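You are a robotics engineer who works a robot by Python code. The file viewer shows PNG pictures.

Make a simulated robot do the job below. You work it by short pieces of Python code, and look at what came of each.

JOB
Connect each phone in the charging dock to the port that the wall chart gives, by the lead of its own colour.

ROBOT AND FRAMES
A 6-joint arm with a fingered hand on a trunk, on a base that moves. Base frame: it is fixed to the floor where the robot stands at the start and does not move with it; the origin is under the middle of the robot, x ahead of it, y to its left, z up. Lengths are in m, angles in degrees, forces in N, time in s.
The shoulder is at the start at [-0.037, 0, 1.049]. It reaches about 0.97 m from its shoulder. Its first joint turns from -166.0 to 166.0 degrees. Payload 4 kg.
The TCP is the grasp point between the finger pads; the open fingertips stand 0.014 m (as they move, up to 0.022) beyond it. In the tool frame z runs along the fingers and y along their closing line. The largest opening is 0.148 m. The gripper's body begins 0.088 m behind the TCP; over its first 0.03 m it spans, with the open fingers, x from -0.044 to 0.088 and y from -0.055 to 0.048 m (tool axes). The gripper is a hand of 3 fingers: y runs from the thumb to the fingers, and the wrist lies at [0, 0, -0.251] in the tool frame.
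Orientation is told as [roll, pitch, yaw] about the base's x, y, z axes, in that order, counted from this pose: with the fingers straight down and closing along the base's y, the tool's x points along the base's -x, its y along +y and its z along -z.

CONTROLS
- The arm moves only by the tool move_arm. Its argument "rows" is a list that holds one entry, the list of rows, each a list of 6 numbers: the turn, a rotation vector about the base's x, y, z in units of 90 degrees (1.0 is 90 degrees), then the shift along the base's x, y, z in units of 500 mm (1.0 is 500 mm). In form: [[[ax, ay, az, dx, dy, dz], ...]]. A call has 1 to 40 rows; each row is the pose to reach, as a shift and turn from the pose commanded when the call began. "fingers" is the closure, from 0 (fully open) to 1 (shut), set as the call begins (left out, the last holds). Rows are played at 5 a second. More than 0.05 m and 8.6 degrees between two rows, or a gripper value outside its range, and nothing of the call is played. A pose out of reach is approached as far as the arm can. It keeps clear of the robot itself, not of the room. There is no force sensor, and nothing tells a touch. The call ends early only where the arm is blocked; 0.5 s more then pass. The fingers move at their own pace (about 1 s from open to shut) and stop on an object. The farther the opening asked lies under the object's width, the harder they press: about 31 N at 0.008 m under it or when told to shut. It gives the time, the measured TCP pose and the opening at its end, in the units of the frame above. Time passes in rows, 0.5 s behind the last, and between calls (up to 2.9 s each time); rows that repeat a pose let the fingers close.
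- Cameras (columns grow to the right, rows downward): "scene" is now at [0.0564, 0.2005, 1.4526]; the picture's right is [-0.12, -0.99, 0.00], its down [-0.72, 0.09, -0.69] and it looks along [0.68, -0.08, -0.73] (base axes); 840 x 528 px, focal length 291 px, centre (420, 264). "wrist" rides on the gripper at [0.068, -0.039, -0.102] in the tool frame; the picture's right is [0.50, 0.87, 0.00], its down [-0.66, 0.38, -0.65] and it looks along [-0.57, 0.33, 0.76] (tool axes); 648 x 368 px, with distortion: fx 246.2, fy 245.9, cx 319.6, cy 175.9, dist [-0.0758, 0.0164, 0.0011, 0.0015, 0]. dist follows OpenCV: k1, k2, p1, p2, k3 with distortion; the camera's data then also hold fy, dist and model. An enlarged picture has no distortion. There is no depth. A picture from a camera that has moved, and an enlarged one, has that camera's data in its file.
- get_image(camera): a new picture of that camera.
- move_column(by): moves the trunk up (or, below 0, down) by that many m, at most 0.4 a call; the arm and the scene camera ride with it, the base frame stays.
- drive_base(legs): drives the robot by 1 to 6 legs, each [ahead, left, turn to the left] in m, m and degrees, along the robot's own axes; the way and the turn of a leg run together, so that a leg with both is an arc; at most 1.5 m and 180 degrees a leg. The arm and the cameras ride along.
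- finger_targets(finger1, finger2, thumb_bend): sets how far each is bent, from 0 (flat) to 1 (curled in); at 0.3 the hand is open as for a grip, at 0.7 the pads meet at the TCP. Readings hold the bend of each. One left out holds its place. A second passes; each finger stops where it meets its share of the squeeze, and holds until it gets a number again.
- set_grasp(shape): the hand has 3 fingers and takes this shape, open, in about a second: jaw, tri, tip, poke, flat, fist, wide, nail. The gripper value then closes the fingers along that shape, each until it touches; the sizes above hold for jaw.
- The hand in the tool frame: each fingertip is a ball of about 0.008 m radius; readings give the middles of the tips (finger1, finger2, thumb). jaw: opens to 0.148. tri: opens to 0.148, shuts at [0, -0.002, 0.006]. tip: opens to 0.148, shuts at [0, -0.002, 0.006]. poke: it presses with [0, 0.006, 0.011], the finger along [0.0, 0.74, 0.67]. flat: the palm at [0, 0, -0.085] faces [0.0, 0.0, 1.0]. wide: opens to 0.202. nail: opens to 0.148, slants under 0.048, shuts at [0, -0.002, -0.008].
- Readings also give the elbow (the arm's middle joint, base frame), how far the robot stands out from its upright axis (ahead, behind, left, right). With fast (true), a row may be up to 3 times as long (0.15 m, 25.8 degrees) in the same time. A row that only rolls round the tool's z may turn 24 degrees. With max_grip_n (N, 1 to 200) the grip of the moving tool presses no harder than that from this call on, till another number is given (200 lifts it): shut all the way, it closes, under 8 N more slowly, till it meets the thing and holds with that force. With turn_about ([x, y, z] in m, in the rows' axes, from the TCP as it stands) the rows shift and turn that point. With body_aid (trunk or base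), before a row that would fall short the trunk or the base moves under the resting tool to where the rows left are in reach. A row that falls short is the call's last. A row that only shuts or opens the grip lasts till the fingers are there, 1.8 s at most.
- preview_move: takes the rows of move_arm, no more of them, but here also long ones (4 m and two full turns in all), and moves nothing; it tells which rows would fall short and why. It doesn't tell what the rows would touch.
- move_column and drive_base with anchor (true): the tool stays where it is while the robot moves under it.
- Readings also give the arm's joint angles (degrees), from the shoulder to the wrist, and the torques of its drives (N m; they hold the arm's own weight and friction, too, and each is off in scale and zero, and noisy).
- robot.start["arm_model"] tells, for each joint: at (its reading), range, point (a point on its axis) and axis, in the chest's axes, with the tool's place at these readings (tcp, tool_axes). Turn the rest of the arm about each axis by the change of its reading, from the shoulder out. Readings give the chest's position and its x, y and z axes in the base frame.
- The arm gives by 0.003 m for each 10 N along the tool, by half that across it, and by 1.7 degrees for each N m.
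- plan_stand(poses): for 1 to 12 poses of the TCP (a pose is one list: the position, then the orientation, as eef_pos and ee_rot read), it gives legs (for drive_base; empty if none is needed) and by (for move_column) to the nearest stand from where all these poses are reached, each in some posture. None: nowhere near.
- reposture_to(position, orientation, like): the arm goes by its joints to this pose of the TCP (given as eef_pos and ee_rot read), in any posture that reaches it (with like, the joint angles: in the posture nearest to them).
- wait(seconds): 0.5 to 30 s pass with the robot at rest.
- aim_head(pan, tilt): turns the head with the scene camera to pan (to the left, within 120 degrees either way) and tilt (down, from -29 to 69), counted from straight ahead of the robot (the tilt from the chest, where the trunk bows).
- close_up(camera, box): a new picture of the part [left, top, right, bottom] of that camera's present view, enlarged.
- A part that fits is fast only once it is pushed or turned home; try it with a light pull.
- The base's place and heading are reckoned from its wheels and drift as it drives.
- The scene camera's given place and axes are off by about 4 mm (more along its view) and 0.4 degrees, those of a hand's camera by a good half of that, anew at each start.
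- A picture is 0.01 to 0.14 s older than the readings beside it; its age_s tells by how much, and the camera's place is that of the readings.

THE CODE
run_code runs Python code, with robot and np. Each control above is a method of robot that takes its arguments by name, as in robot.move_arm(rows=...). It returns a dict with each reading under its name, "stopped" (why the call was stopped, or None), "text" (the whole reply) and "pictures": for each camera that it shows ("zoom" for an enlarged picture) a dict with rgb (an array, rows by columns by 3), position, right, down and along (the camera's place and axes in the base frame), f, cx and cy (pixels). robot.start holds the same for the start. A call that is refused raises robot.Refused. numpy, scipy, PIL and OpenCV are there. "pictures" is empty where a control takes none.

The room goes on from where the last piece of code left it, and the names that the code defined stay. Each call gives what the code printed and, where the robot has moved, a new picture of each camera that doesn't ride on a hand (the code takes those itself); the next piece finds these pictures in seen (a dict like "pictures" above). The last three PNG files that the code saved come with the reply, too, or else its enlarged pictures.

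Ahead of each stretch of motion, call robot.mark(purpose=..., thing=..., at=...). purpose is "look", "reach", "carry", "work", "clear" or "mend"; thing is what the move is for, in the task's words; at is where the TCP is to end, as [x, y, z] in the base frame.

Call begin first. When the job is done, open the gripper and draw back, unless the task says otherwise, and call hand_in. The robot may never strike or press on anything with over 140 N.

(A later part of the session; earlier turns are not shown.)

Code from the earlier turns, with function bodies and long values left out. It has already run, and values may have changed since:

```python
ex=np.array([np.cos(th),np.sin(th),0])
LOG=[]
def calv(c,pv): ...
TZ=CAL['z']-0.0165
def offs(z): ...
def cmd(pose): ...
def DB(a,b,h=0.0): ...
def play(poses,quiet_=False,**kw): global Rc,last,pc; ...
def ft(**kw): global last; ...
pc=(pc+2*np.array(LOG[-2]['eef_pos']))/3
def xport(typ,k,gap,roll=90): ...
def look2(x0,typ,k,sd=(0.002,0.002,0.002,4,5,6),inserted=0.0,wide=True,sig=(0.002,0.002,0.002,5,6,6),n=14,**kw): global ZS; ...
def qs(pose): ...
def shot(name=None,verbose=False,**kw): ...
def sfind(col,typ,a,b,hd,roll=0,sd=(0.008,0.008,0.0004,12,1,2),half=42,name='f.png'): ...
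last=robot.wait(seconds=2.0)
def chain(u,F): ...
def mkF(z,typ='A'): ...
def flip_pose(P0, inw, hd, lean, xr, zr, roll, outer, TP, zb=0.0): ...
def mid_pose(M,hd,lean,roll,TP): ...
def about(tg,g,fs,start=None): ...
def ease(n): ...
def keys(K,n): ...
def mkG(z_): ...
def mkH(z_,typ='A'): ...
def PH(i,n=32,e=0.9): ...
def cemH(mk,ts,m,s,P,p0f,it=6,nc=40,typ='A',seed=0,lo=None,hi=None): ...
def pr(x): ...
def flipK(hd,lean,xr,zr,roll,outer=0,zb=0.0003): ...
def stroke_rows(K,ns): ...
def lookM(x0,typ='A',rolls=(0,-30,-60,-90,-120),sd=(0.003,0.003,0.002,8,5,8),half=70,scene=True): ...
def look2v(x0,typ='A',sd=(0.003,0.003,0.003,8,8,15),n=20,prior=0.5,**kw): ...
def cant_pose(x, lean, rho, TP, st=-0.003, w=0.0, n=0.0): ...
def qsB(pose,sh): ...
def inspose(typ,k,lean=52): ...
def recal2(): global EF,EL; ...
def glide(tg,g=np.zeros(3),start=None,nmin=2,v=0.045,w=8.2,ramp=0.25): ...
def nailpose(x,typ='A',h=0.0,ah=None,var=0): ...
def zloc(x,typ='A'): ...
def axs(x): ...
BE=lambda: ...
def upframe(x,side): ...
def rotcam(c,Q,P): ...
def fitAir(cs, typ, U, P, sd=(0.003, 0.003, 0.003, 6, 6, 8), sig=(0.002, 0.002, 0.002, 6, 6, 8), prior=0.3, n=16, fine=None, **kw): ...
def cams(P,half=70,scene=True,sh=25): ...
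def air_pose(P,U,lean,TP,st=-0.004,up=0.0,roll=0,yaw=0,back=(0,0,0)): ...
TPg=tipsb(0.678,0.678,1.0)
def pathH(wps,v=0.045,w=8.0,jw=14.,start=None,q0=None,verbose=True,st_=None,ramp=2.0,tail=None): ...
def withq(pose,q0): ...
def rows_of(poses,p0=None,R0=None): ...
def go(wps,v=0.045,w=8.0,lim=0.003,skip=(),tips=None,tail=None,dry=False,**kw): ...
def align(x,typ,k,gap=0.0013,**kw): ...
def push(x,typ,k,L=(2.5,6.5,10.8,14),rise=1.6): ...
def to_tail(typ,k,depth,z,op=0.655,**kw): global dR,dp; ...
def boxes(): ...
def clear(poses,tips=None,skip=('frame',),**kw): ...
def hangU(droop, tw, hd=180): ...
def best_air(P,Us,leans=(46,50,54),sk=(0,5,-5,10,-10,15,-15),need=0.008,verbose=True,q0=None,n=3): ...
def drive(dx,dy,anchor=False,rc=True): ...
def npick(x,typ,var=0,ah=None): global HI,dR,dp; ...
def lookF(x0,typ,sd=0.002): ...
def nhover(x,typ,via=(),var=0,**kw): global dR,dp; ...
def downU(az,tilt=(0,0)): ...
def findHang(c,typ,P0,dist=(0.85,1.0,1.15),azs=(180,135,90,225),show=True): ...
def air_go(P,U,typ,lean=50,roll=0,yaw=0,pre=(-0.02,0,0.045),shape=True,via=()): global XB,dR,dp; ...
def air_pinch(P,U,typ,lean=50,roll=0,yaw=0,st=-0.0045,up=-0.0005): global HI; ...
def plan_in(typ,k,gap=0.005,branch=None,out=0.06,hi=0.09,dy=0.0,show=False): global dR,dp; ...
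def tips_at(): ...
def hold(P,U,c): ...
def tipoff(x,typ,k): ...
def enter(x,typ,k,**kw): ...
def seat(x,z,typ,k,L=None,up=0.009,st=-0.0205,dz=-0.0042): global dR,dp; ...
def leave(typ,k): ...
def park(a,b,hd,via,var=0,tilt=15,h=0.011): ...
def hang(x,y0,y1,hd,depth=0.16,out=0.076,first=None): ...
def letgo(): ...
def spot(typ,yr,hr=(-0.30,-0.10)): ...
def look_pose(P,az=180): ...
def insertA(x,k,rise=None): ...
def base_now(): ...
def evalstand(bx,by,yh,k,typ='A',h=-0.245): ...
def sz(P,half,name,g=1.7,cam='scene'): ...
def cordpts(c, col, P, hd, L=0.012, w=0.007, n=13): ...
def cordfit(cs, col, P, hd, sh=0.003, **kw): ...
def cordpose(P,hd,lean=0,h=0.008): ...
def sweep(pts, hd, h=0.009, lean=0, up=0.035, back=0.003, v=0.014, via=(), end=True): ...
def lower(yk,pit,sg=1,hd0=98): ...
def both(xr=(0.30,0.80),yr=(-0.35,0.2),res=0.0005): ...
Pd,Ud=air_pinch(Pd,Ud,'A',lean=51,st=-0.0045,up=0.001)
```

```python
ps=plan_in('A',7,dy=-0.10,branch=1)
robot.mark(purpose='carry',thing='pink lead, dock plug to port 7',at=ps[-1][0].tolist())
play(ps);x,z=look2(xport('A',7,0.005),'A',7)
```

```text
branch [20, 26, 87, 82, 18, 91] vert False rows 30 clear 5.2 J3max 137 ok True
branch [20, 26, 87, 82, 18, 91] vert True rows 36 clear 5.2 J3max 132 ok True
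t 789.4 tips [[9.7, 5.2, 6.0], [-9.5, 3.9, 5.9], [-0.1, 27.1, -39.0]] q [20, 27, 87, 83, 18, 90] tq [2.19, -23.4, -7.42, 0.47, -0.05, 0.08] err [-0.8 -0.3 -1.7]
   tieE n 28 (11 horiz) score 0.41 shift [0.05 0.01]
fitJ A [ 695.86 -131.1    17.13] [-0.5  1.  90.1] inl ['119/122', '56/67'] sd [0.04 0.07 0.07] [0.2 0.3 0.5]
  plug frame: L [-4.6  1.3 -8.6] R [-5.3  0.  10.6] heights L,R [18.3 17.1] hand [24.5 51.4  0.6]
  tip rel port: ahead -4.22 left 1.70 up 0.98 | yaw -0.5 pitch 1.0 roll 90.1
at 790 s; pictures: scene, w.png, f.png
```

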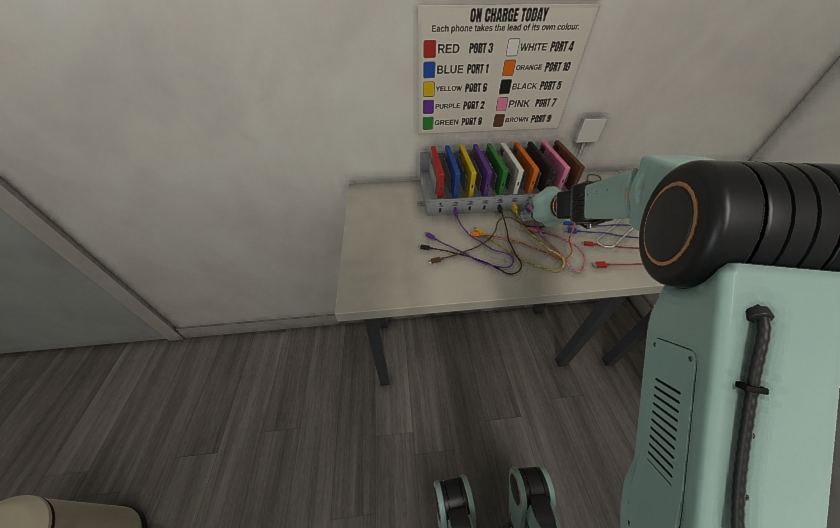

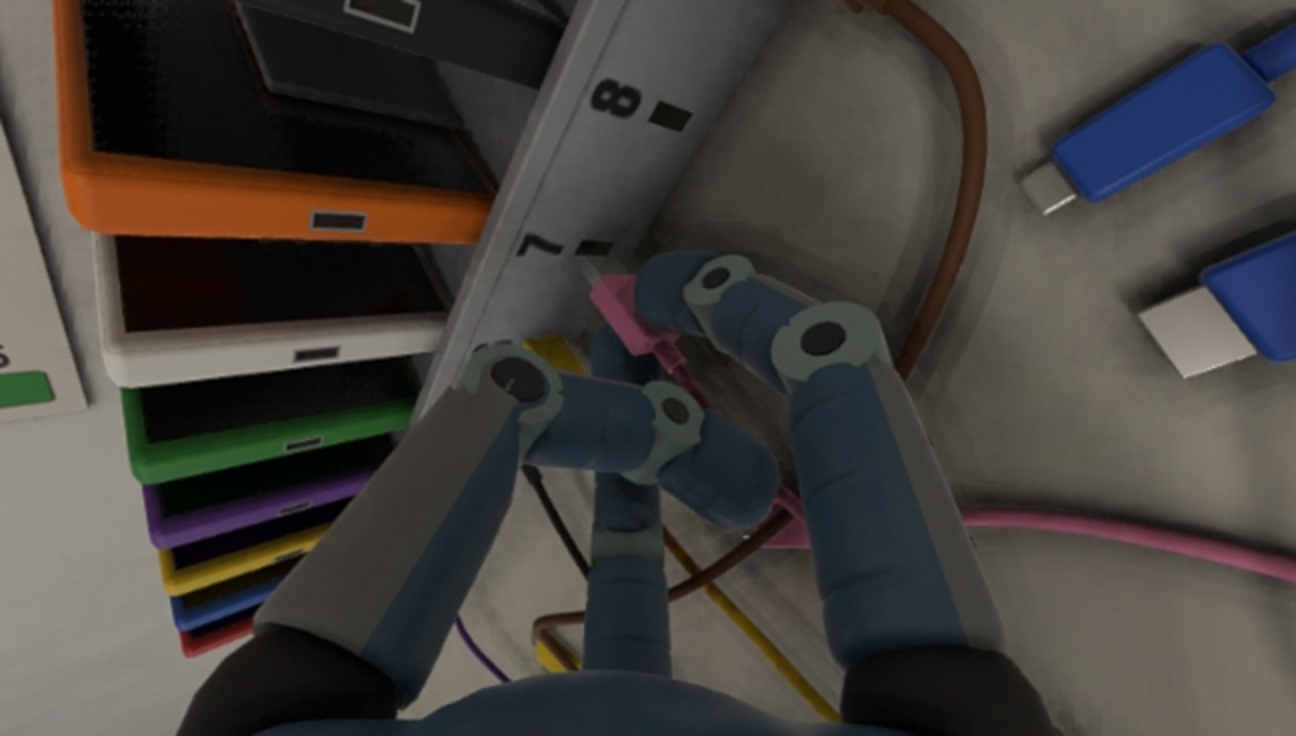

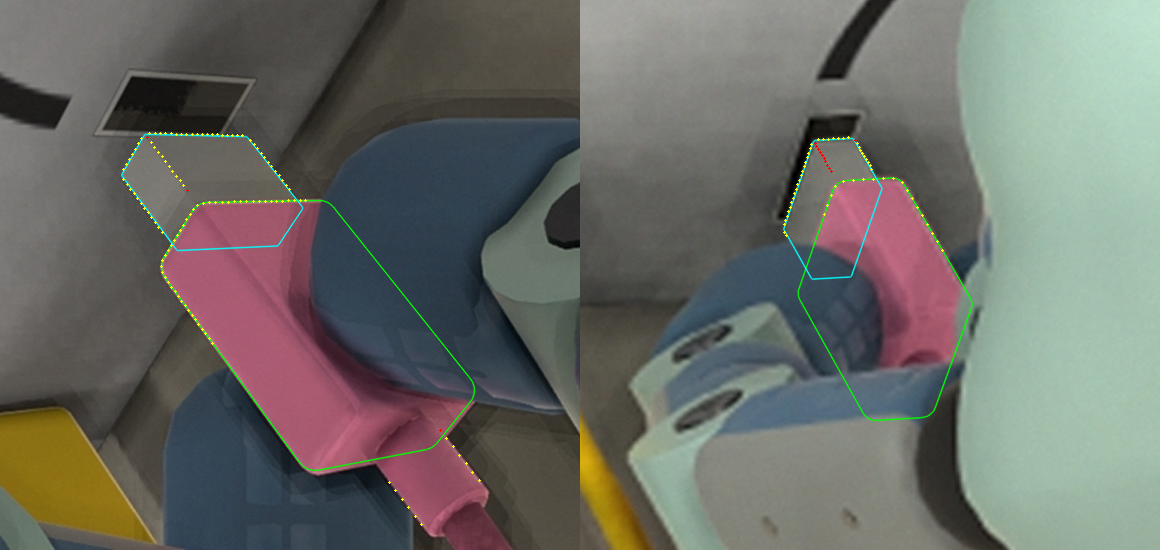

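```python
x,z=insertA(x,7)
```

```text
t 790.4 tips [[9.7, 5.2, 6.0], [-9.5, 3.9, 5.9], [-0.1, 27.1, -39.0]] q [20, 27, 86, 76, 18, 96] tq [2.39, -23.34, -7.68, 0.52, -0.1, 0.03] err [ 0.4  0.6 -1.9]
   tieE n 20 (7 horiz) score 0.47 shift [0.02 0.01]
fitJ A [ 698.13 -133.27   16.57] [ 0.2 -0.4 89.5] inl ['112/122', '55/65'] sd [0.04 0.07 0.08] [0.2 0.3 0.5]
  plug frame: L [-4.6  1.4 -8.5] R [-5.4  0.1 10.7] heights L,R [17.9 16.8] hand [24.9 50.3  0.2]
  tip rel port: ahead -1.94 left -0.23 up -0.07 | yaw 0.2 pitch -0.4 roll 89.5
  tip rel port: ahead -1.94 left -0.23 up -0.07 | yaw 0.2 pitch -0.4 roll 89.5
t 791.7 tips [[7.7, 6.1, 5.8], [-7.7, 4.9, 6.0], [-0.2, 26.6, -40.5]] q [20, 29, 82, 70, 18, 102] tq [2.43, -23.61, -8.8, 0.62, -0.34, 0.06] err [-0.1 -0.5 -1.8]
   tieE n 16 (6 horiz) score 0.22 shift [-0.04  0.15]
fitJ A [ 704.91 -133.57   16.39] [-0.2  2.7 88.1] inl ['48/60', '11/19'] sd [0.15 0.35 0.39] [1.  1.3 1.3]
  plug frame: L [ 1.8  2.4 -7. ] R [0.9 1.1 8.4] heights L,R [18.6 17.8] hand [25.  50.2  0.2]
  tip rel port: ahead 4.81 left -0.67 up 0.87 | yaw -0.2 pitch 2.7 roll 88.1
t 793.0 bend [0.65, 0.65, 1.0] tips [[15.5, 9.0, 4.9], [-15.4, 8.4, 5.9], [0.2, 26.7, -42.2]] 
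clearance {'table': (10.6, 'F2tip', 0), 'dock': (8.5, 'F2tip', 0), 'A6': (3.5, 'F2m', 0), 'A6r': (-0.3, 'F2m', 0)}
t 794.1 tips [[15.5, 9.0, 4.9], [-15.4, 8.4, 5.9], [0.6, 27.3, -38.4]] q [20, 25, 89, 85, 18, 86] tq [2.74, -22.28, -7.98, 0.37, 0.11, 0.13] err [ 0.6 -0.5 -0.5]
   tieE n 18 (6 horiz) score 0.32 shift [-0.06  0.2 ]
fitJ A [ 704.85 -133.43   16.46] [ 1.   1.3 88.9] inl ['105/124', '37/55'] sd [0.05 0.05 0.05] [0.2 0.3 0.2]
  plug frame: L [-23.    3.3 -16.3] R [-24.8   2.9  14.6] heights L,R [18.9 19.1] hand [24.8 51.6 -0. ]
  tip rel port: ahead 4.77 left -0.08 up 0.42 | yaw 1.0 pitch 1.3 roll 88.9
t 794.7 tips [[15.5, 9.0, 4.9], [-15.4, 8.4, 5.9], [0.6, 27.3, -38.4]] q [20, 25, 89, 87, 18, 85] tq [2.54, -22.65, -7.75, 0.32, 0.13, 0.13] err [-0.1 -2.1 -1.1]
t 795.6 bend [0.69, 0.7, 1.0] tips [[7.8, 5.5, 6.0], [-8.5, 4.4, 5.6], [0.7, 27.7, -38.9]] 
L 17.0 c [-0.   0.8 -3.7]
t 797.1 tips [[8.1, 4.5, 6.7], [-7.5, 4.0, 6.4], [0.0, 26.8, -42.3]] q [20, 27, 86, 82, 18, 90] tq [-1.45, -22.29, -13.01, 1.33, 0.02, 0.16] err [-7.4 -3.3  1.9]
   tieE: too few edges
   tieE: too few edges
fitJ A [ 709.33 -133.22   16.61] [ 0.3 -0.1 91. ] inl ['65/67', '20/24'] sd [0.07 0.14 0.14] [0.7 0.8 0.4]
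  plug frame: L [-15.4   7.9  -6.7] R [-15.6   7.6   8.9] heights L,R [24.7 24.1] hand [24.7 51.9 -0.1]
  tip rel port: ahead 9.25 left -0.13 up 0.07 | yaw 0.3 pitch -0.1 roll 91.0
DEPTH [ 9.2523 -0.13    0.074 ]
at 797 s; pictures: scene, w.png, f.png
```

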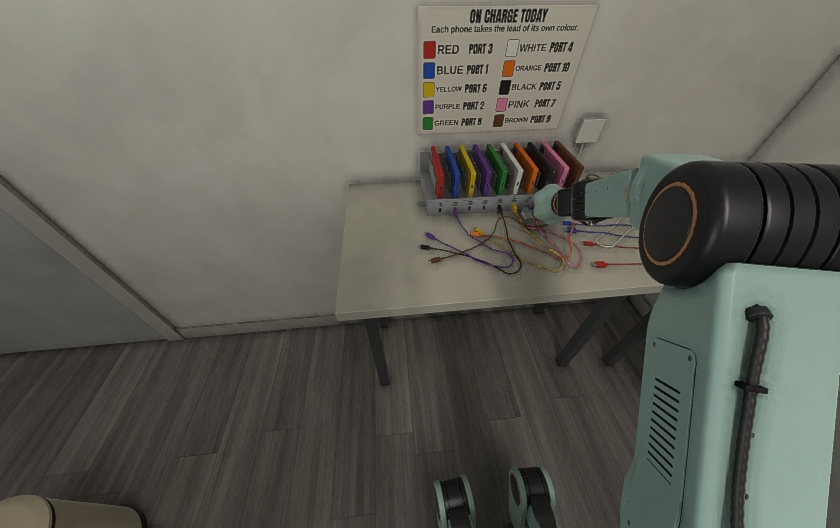

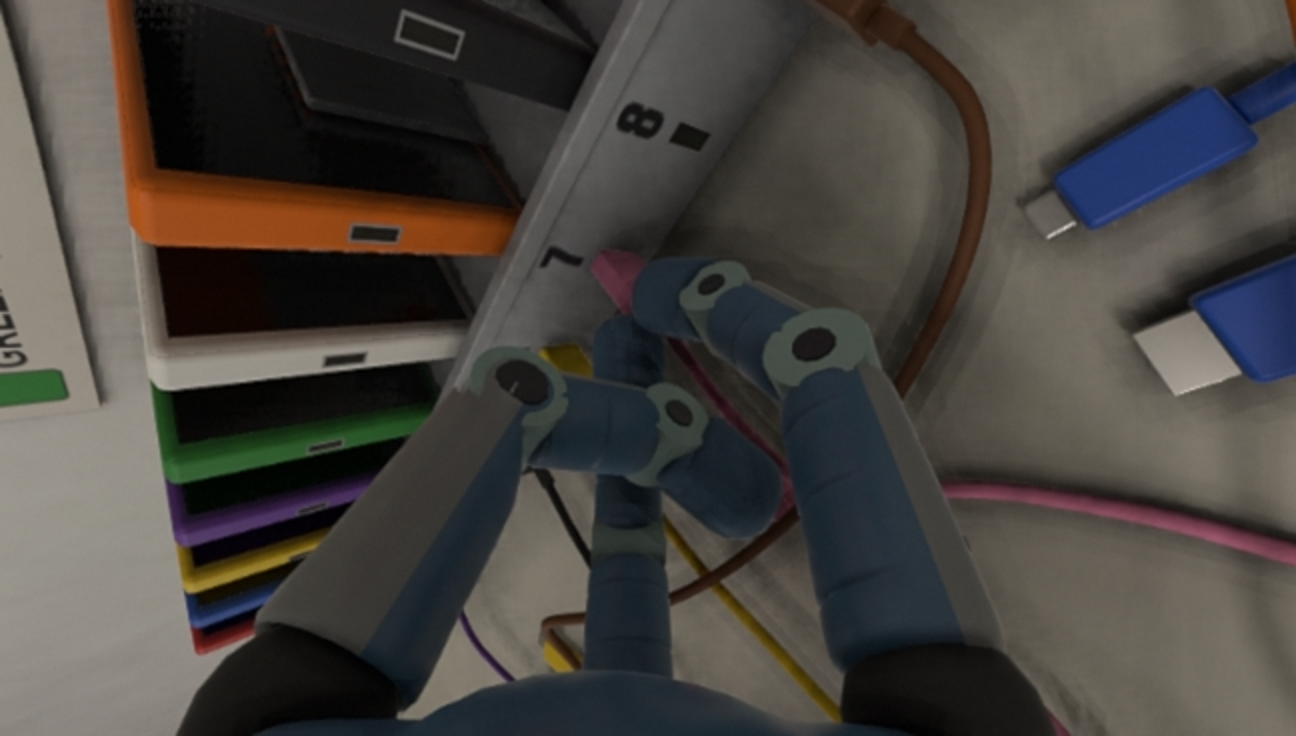

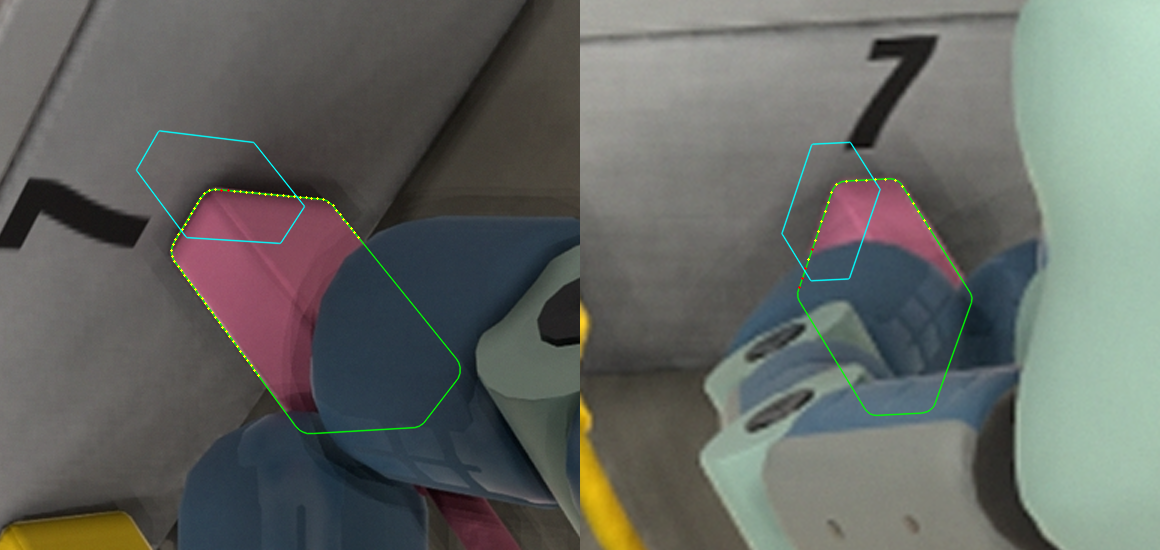

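```python
ps=leave('A',7);robot.mark(purpose='clear',thing='pink lead, dock plug',at=ps[-1][0].tolist());play(ps)
dp,dR=np.array([0,0,0.001]),np.eye(3)
tg=cordpose(DB(0.468,-0.28),170,0,0.075);print(qs(tg))
ps=go([DB(0.60,-0.16,0.10),tg] if False else [tg],dry=True,tips=np.array(last['fingertips']))
for (p_,R_),q in list(zip(ps,pathH.q))[::3]: print(np.round(BE()@(p_-[0,0,TZ])*1e3),np.round(q))
```

```text
t 798.2 tips [[6.5, 2.9, 6.1], [-5.9, 0.9, 6.7], [0.0, 26.8, -42.3]] q [21, 22, 91, 82, 19, 89] tq [2.47, -21.52, -8.14, 0.38, 0.09, 0.12] err [-1.7 -0.8 -1.5]
[[37, 26, 66, 8, 77, -28]]
rows 24 way [[21, 22, 91, 84, 19, 88], [37, 26, 66, 8, 77, -28]] J2min 20 J3 66 91 |J5|min 19
clearance all > 12 mm
[ 671. -135.   55.] [22. 22. 91. 83. 20. 87.]
[ 647. -150.   58.] [25. 21. 91. 74. 27. 73.]
[ 619. -167.   61.] [29. 20. 90. 63. 35. 57.]
[ 590. -185.   64.] [33. 20. 88. 53. 43. 42.]
[ 561. -205.   66.] [35. 20. 84. 43. 50. 26.]
[ 531. -225.   70.] [37. 21. 79. 33. 58. 10.]
[ 502. -248.   74.] [38. 23. 74. 23. 66. -6.]
[ 473. -271.   79.] [ 37.  25.  68.  12.  75. -22.]
at 798 s; pictures: scene
```

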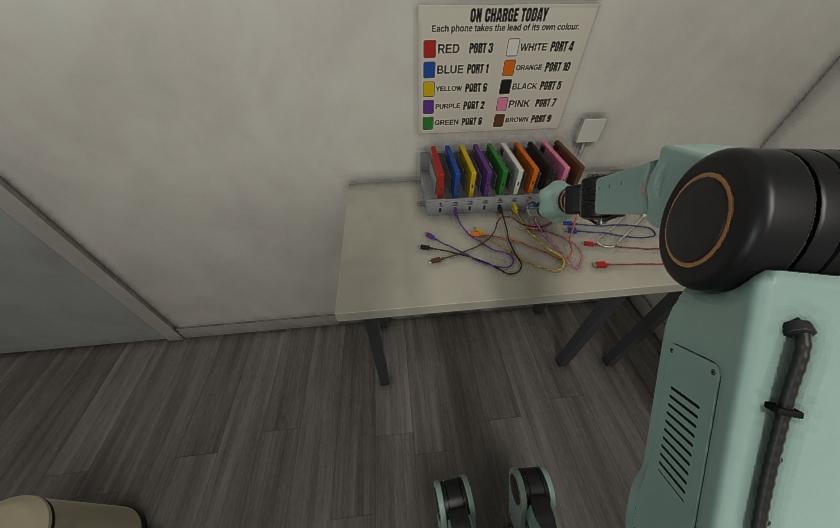

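```python
A_=np.array([l['stands out'] for l in LOG if 'stands out' in l]);print(A_.min(0))
robot.mark(purpose='reach',thing='blue lead, its bend',at=DB(0.592,-0.41,0.075).tolist());play(ps);print(last['stands out'],last['elbow'])
```

```text
[0.312 0.314 0.343 0.26 ]
t 803.4 tips [[6.5, 2.9, 6.1], [-5.9, 0.9, 6.7], [-0.1, 26.3, -42.8]] q [37, 26, 66, 8, 77, -28] tq [3.15, -21.61, -7.95, 0.02, 0.11, 0.17] err [-0.2 -0.6 -1. ]
[0.538, 0.314, 0.343, 0.382] [0.1975, 0.0125, 1.1693]
at 803 s; pictures: scene
```

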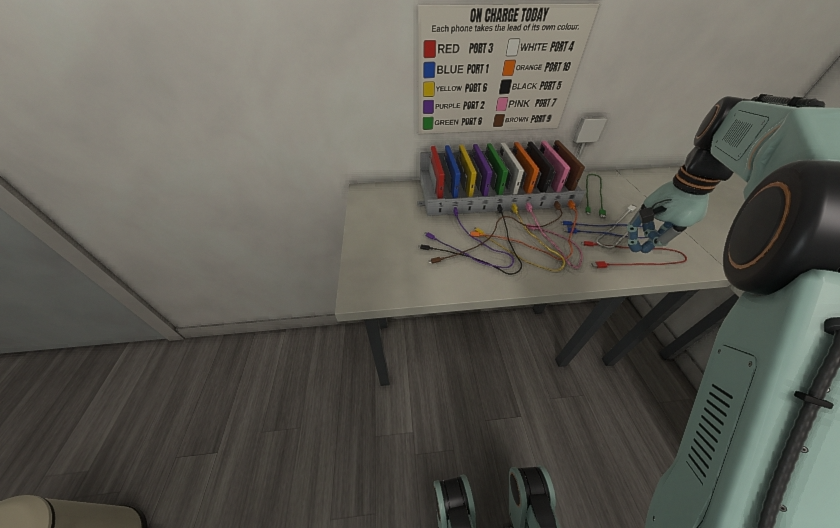

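```python
b0=base_now();drive(0.105-b0[0],-0.09-b0[1]);recal2()
both(xr=(0.40,0.78),yr=(-0.56,-0.08),res=0.00037);print(BE()@(pc-[0,0,TZ]))
```

```text
t 805.9 None base [0.1366, -0.0436, 25.6] q [37, 26, 66, 8, 77, -27]
base at 0.106 -0.097
n 14 d ex mm 0.48 d ey mm 1.19 yaw deg 0.146 sd [0.3197 0.1672]
recal n 14 YD 25.005 D0 0.7208 L0 0.1182
[ 0.5932 -0.4168  0.0794]
at 806 s; pictures: scene, top.png, w.png
```

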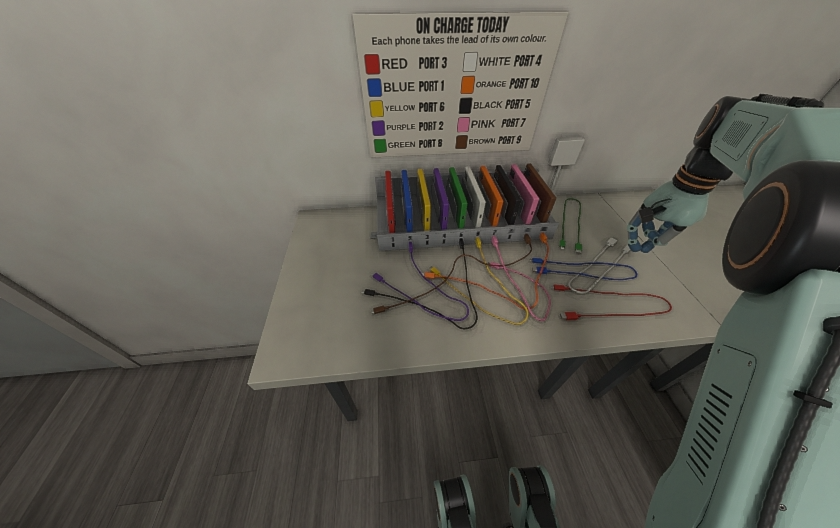

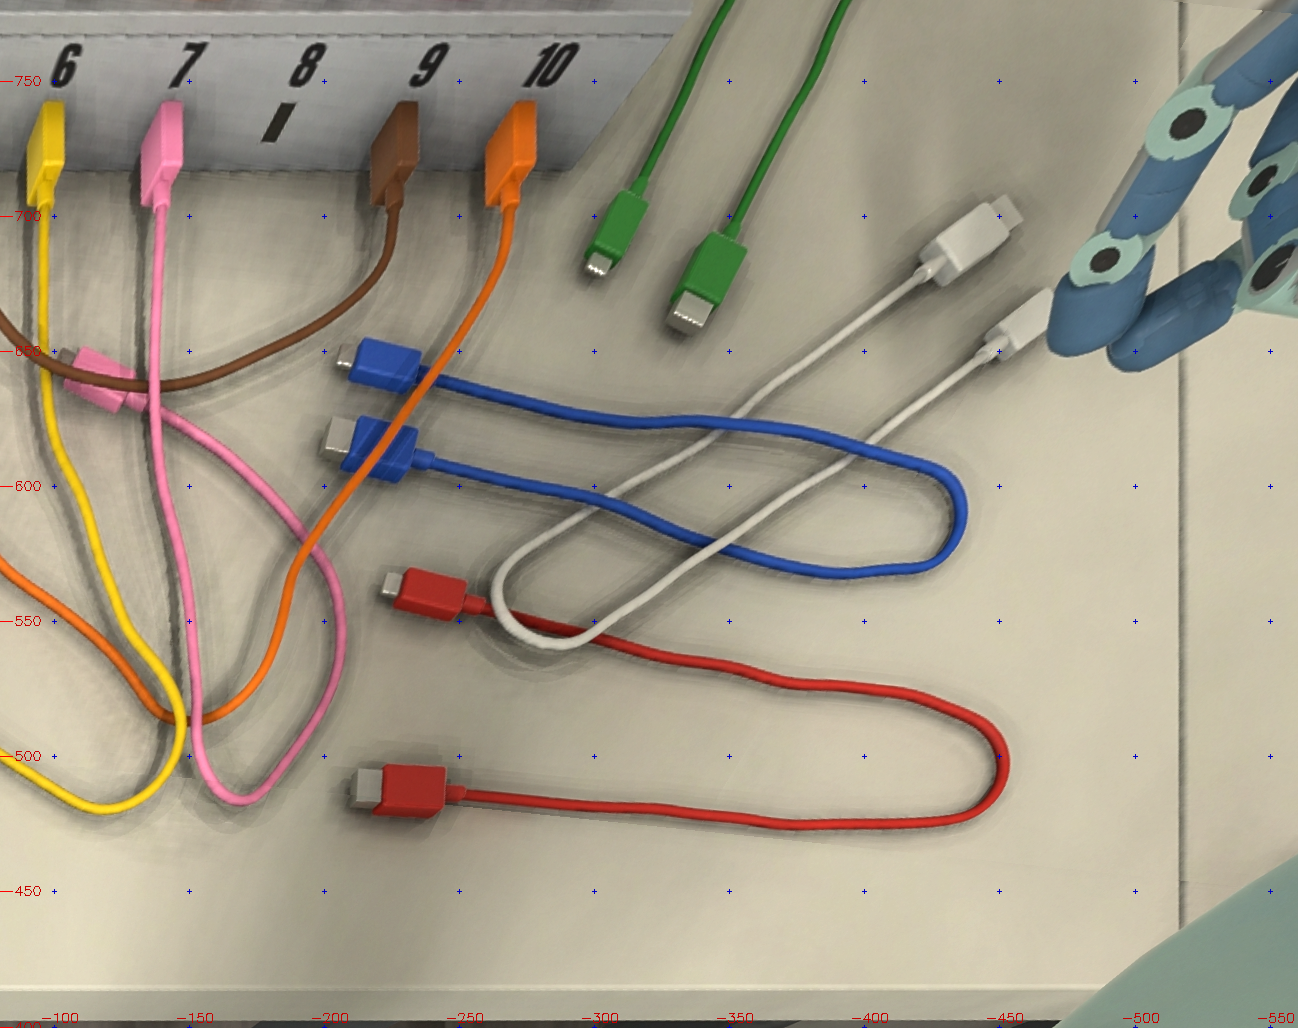

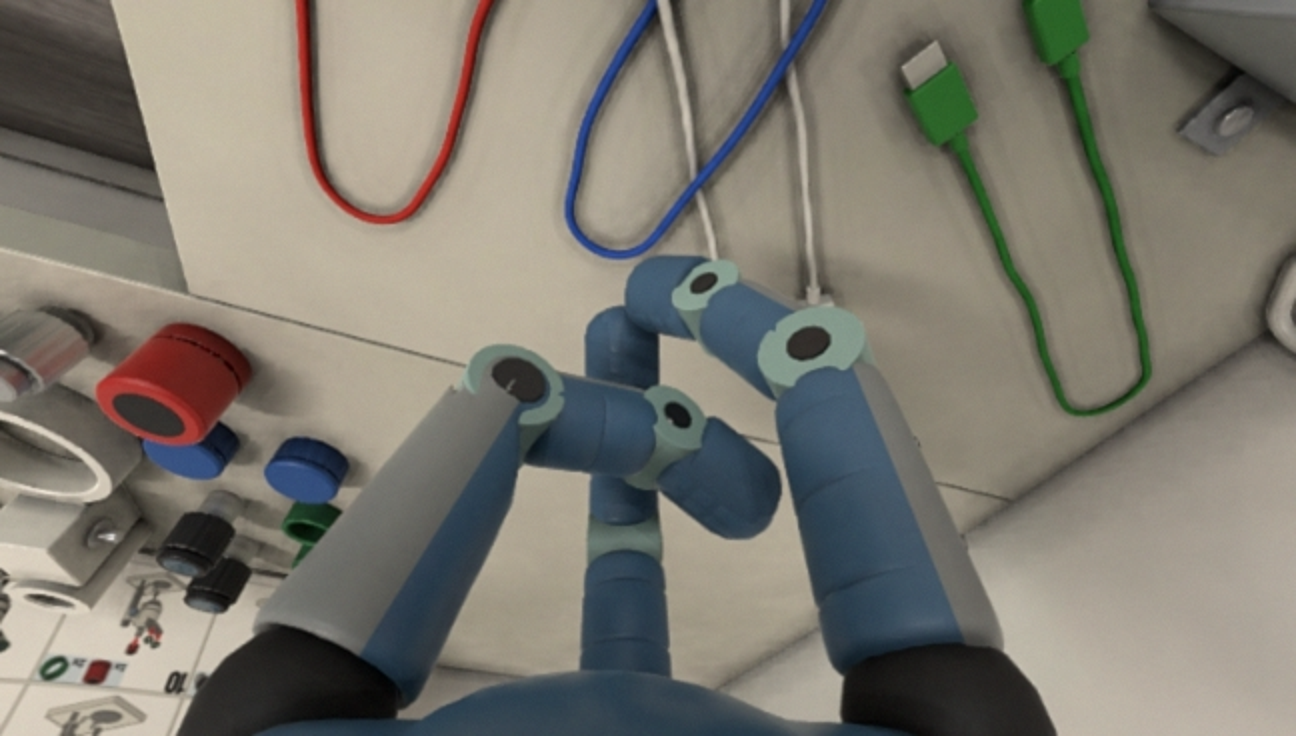

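```python
W,pv=shot(verbose=False);dp,dR=offs(calv(W,pv));print(dp)
ps=sweep([(0.588,-0.412),(0.588,-0.493)],170,h=0.0091,v=0.016)
robot.mark(purpose='work',thing='blue lead, draw its plugs out from under the orange cord',at=DB(0.588,-0.493,0.015).tolist());play(ps)
both(xr=(0.40,0.78),yr=(-0.56,-0.08),res=0.00037)
```

```text
no ports in view
[ 0.0012 -0.0015  0.0004]
clearance {'table': (0.6, 'F2tip', 3)}
t 809.0 tips [[9.1, 2.2, 5.7], [-4.4, 0.2, 4.6], [0.4, 28.0, -41.0]] q [42, 34, 58, 9, 78, -33] tq [4.13, -23.67, -8.09, 0.1, 0.12, 0.1] err [-0.7  0.6  0.3]
at 809 s; pictures: scene, top.png, w.png
```

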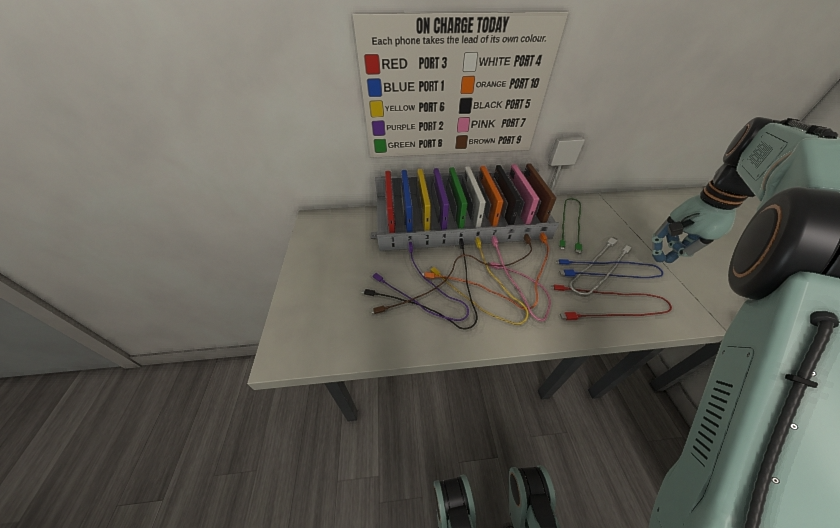

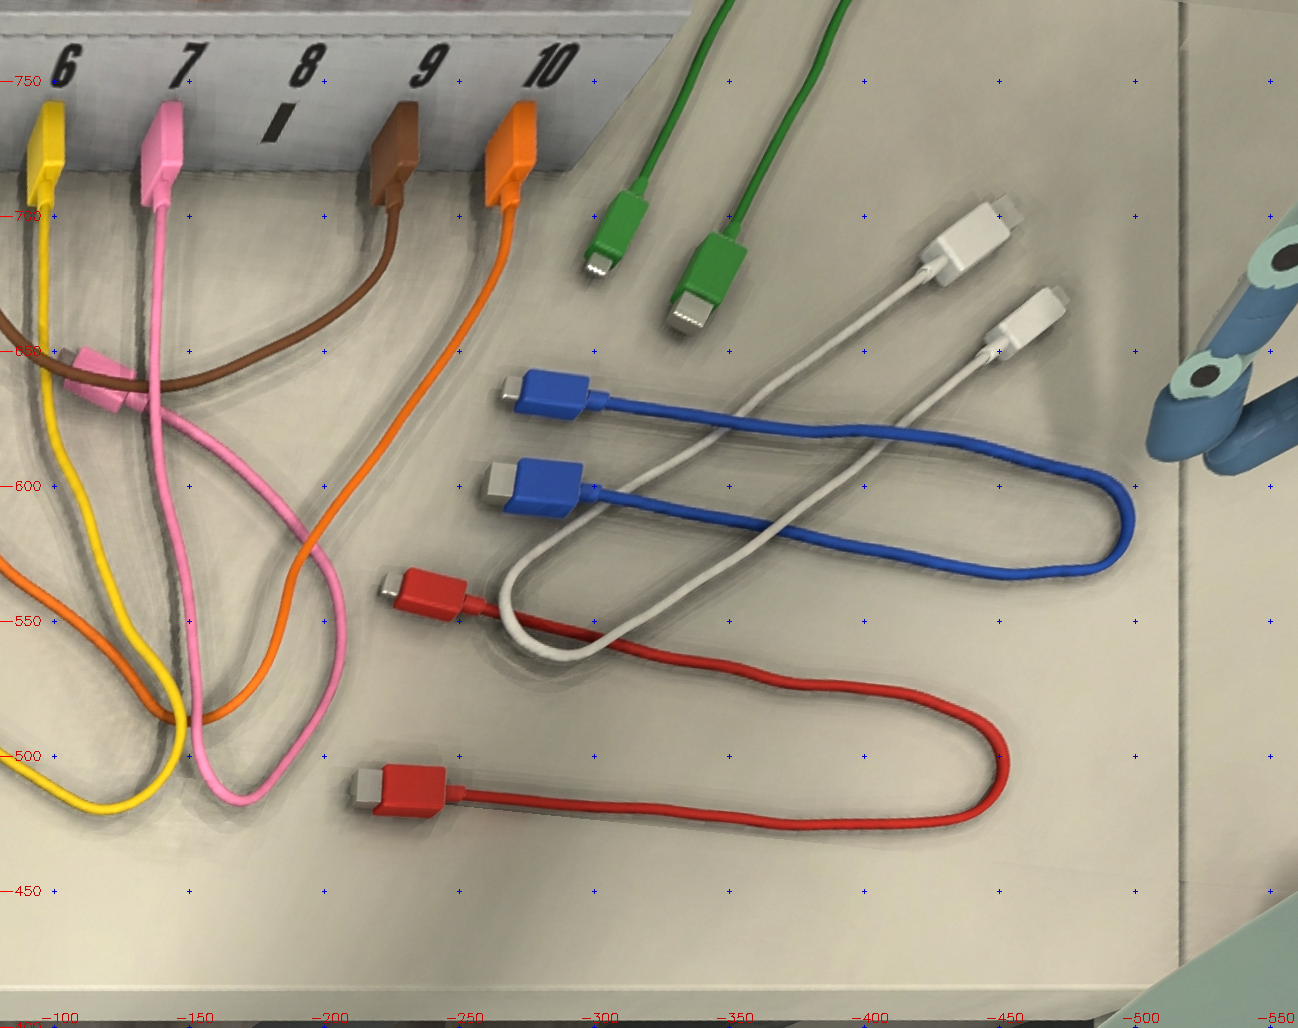

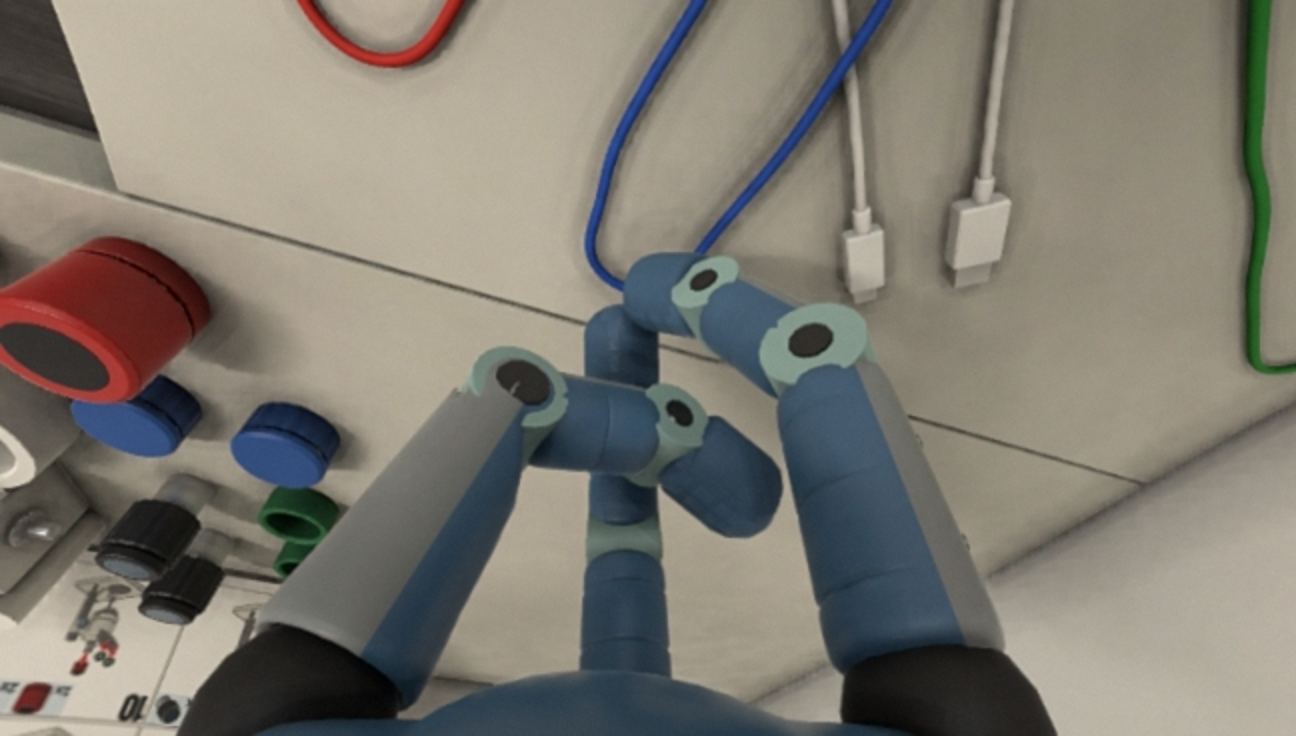

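```python
CUR='blue';xc_=sfind('blue','C',0.634,-0.285,86);xa_=sfind('blue','A',0.599,-0.282,88)
F=np.array(last['fingertips']);gK=(F[0]+F[1])/2
m=((xc_[:3]@ex-0.0062)+(xa_[:3]@ex+0.008))/2;print(m)
ps=sweep([(m,-0.283),(m-0.017,-0.283)],178,h=0.0104,via=[cmd(cordpose(DB(0.61,-0.34),176,0,0.045))])
robot.mark(purpose='work',thing='blue lead, push its dock plug aside to make room',at=DB(m-0.017,-0.283,0.015).tolist());play(ps)
both(xr=(0.40,0.78),yr=(-0.56,-0.08),res=0.00037)
```

```text
fit C [0.6958 0.0101 0.8021] [106.1  -0.9   1.3] inl 93/129 sc 53 sd [0.34 0.13 0.3 ] [0.7 0.7 1. ] | others [(51, 1), (51, 1)]
blue C [ 634.8 -284.9    2.9   81.1   -0.9    1.3]
fit A [ 0.6625 -0.0015  0.8025] [106.3  -3.1   0. ] inl 123/179 sc 63 sd [0.32 0.12 0.3 ] [0.4 0.4 0.7] | others [(62, 0), (58, 0)]
blue A [ 599.8 -281.4    3.3   81.3   -3.1    0. ]
0.6182215744673414
rows 8 way [[42, 34, 58, 9, 78, -33], [29, 22, 75, 7, 70, -26], [23, 20, 81, 6, 66, -22], [23, 21, 82, 6, 64, -22]] J2min 20 J3 58 82 |J5|min 64
clearance {'table': (2.2, 'F1tip', 7)}
clearance {'table': (2.2, 'F1tip', 8)}
t 812.1 tips [[9.1, 2.2, 5.7], [-6.0, -0.1, 5.0], [0.4, 28.0, -41.0]] q [23, 18, 82, 6, 68, -22] tq [2.49, -19.55, -7.43, 0.18, 0.06, 0.13] err [0.1 1.1 0.6]
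at 812 s; pictures: scene, f.png, top.png, w.png
```

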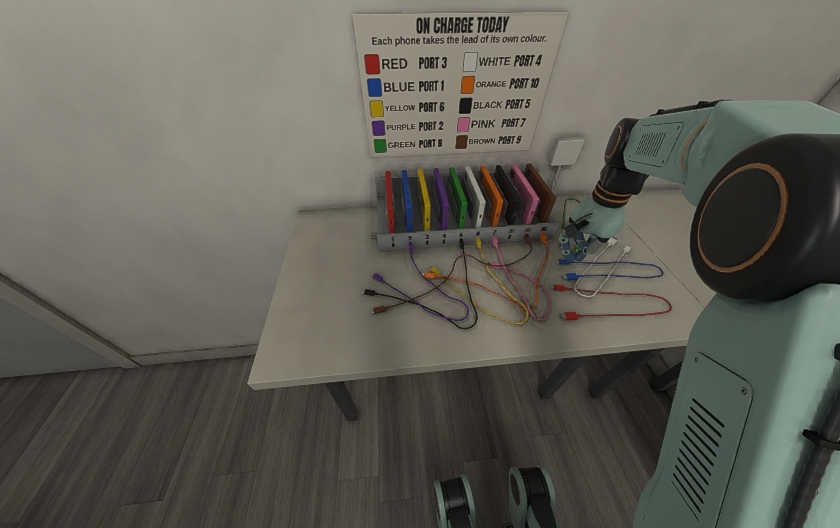

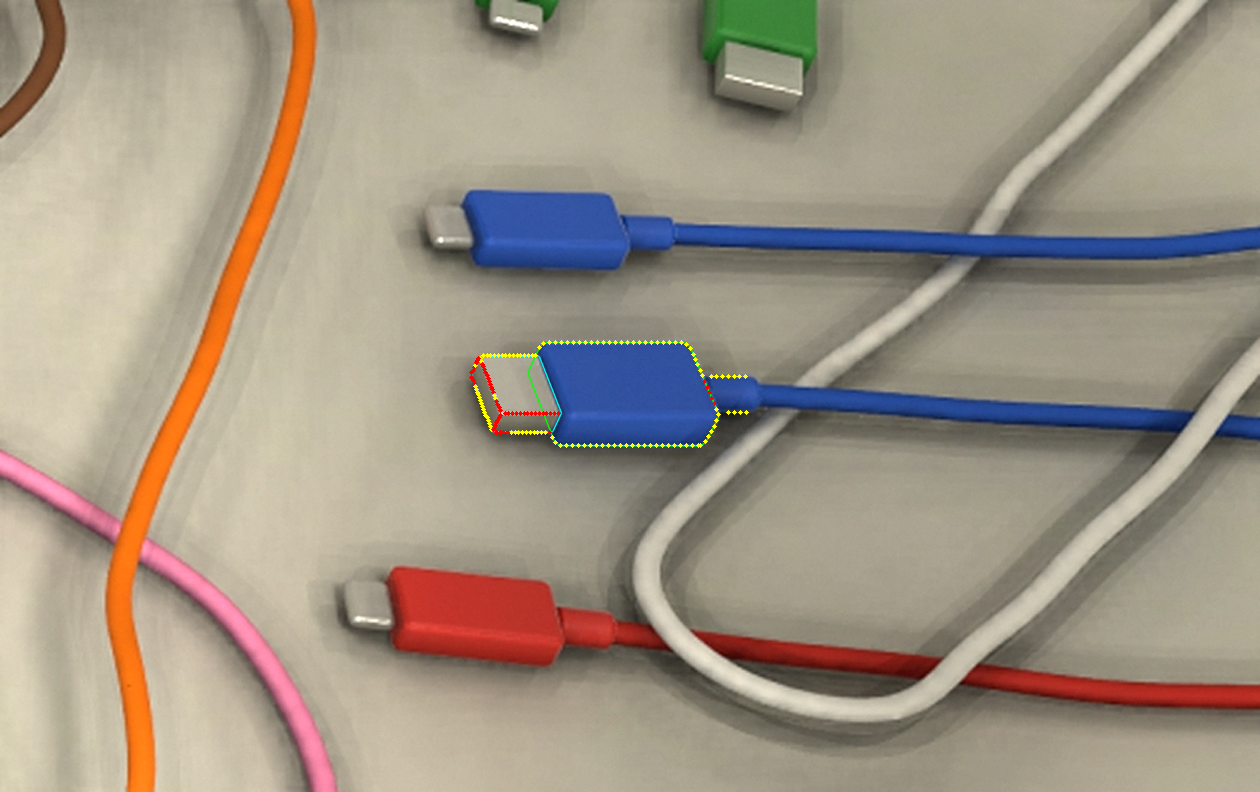

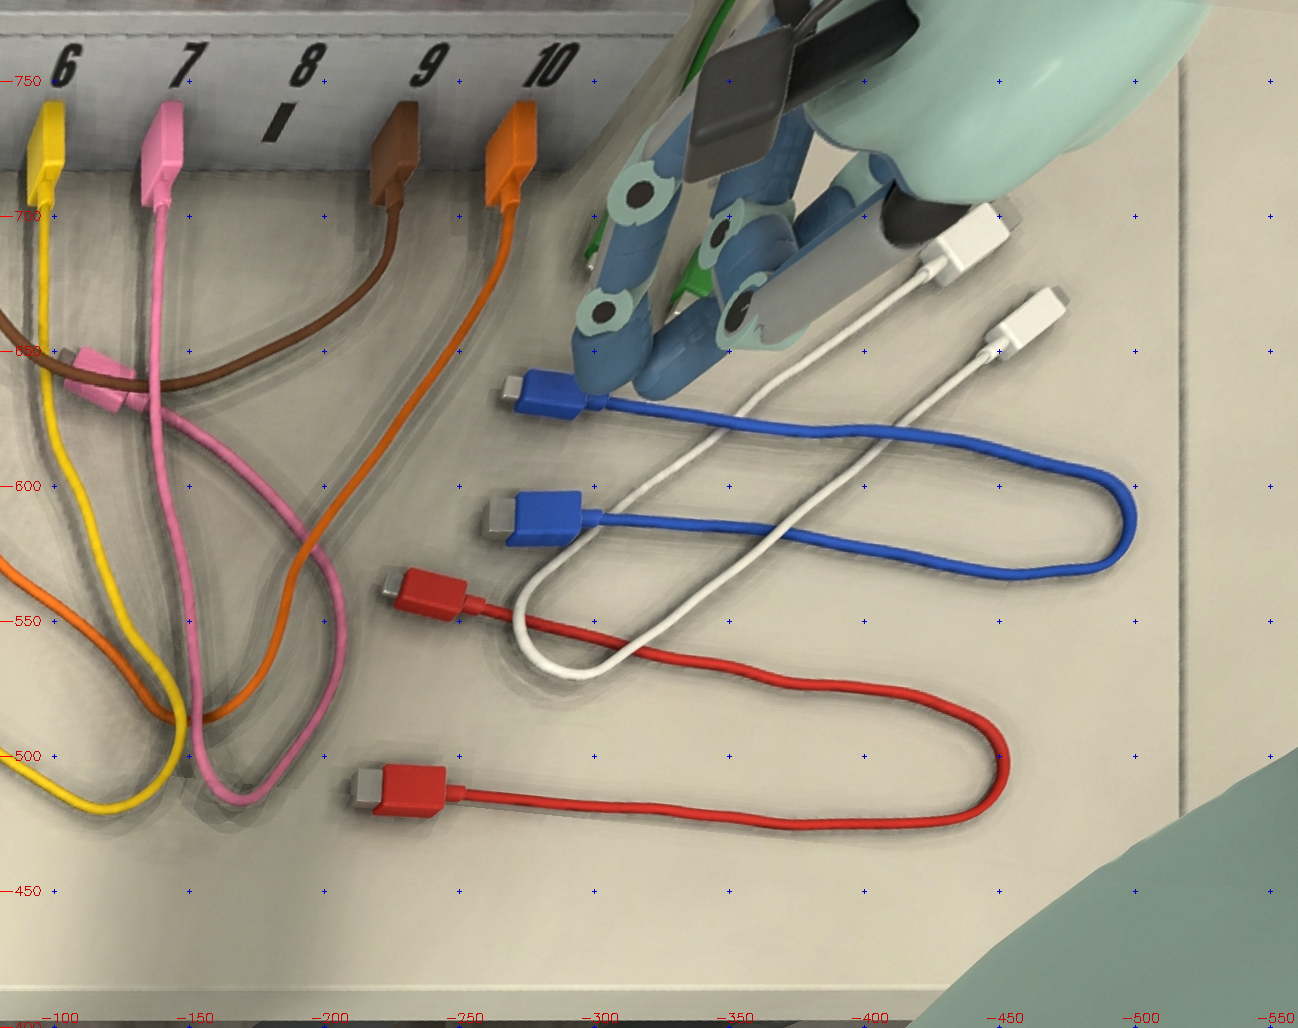

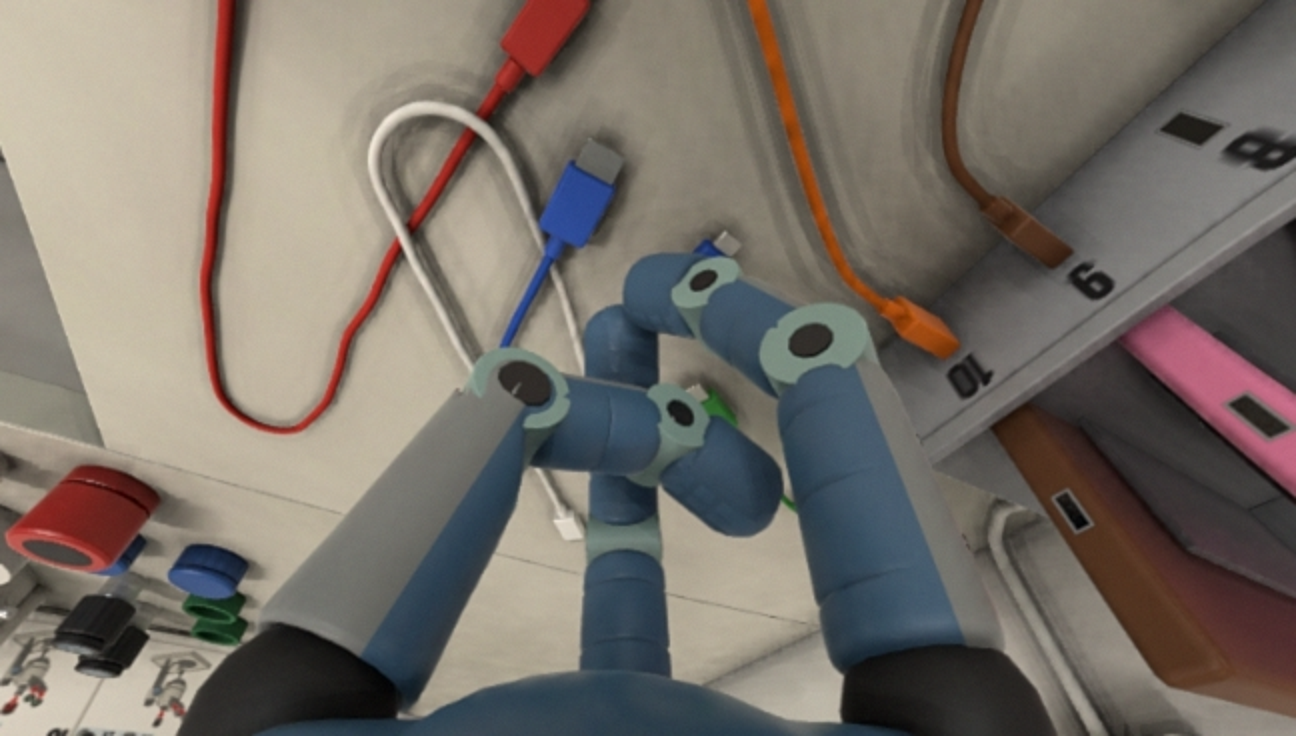

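```python
x,z=nhover(xc_,'C',var=120)
```

```text
rows 6 way [[23, 18, 81, 6, 68, -22], [21, 22, 75, 5, 70, -43], [21, 23, 78, 5, 66, -43]] J2min 18 J3 75 81 |J5|min 66
clearance all > 12 mm
t 813.8 tips [[18.5, 10.0, -8.3], [-16.8, 10.0, -7.9], [-0.1, -19.9, -7.5]] q [21, 23, 78, 5, 66, -43] tq [2.79, -22.06, -7.05, 0.09, -0.02, 0.19] err [ 0.1  0.7 -0. ]
no ports in view
fitJ C [ 634.01 -285.8     3.63] [80.2 -0.9  0.1] inl ['81/105'] sd [0.08 0.06 0.1 ] [0.4 0.5 0.3]
  plug frame: L [  2.  -16.8  22.8] R [32.2  1.4 23.7] heights L,R [26.4 26.8] hand [-133.8    0.1   -0. ]
  tips (along,left,up) F1,F2,T [[32.2, 1.3, 23.7], [2.0, -16.8, 22.8], [0.9, 17.4, 22.4]] heights [26.8 26.4 26.1] handB [-158.8    0.1   -0. ]
plug [ 634.  -285.8    3.6   80.2   -0.9    0.1] bend [0.68, 0.69, 0.57]
at 814 s; pictures: scene, w.png, f.png
```

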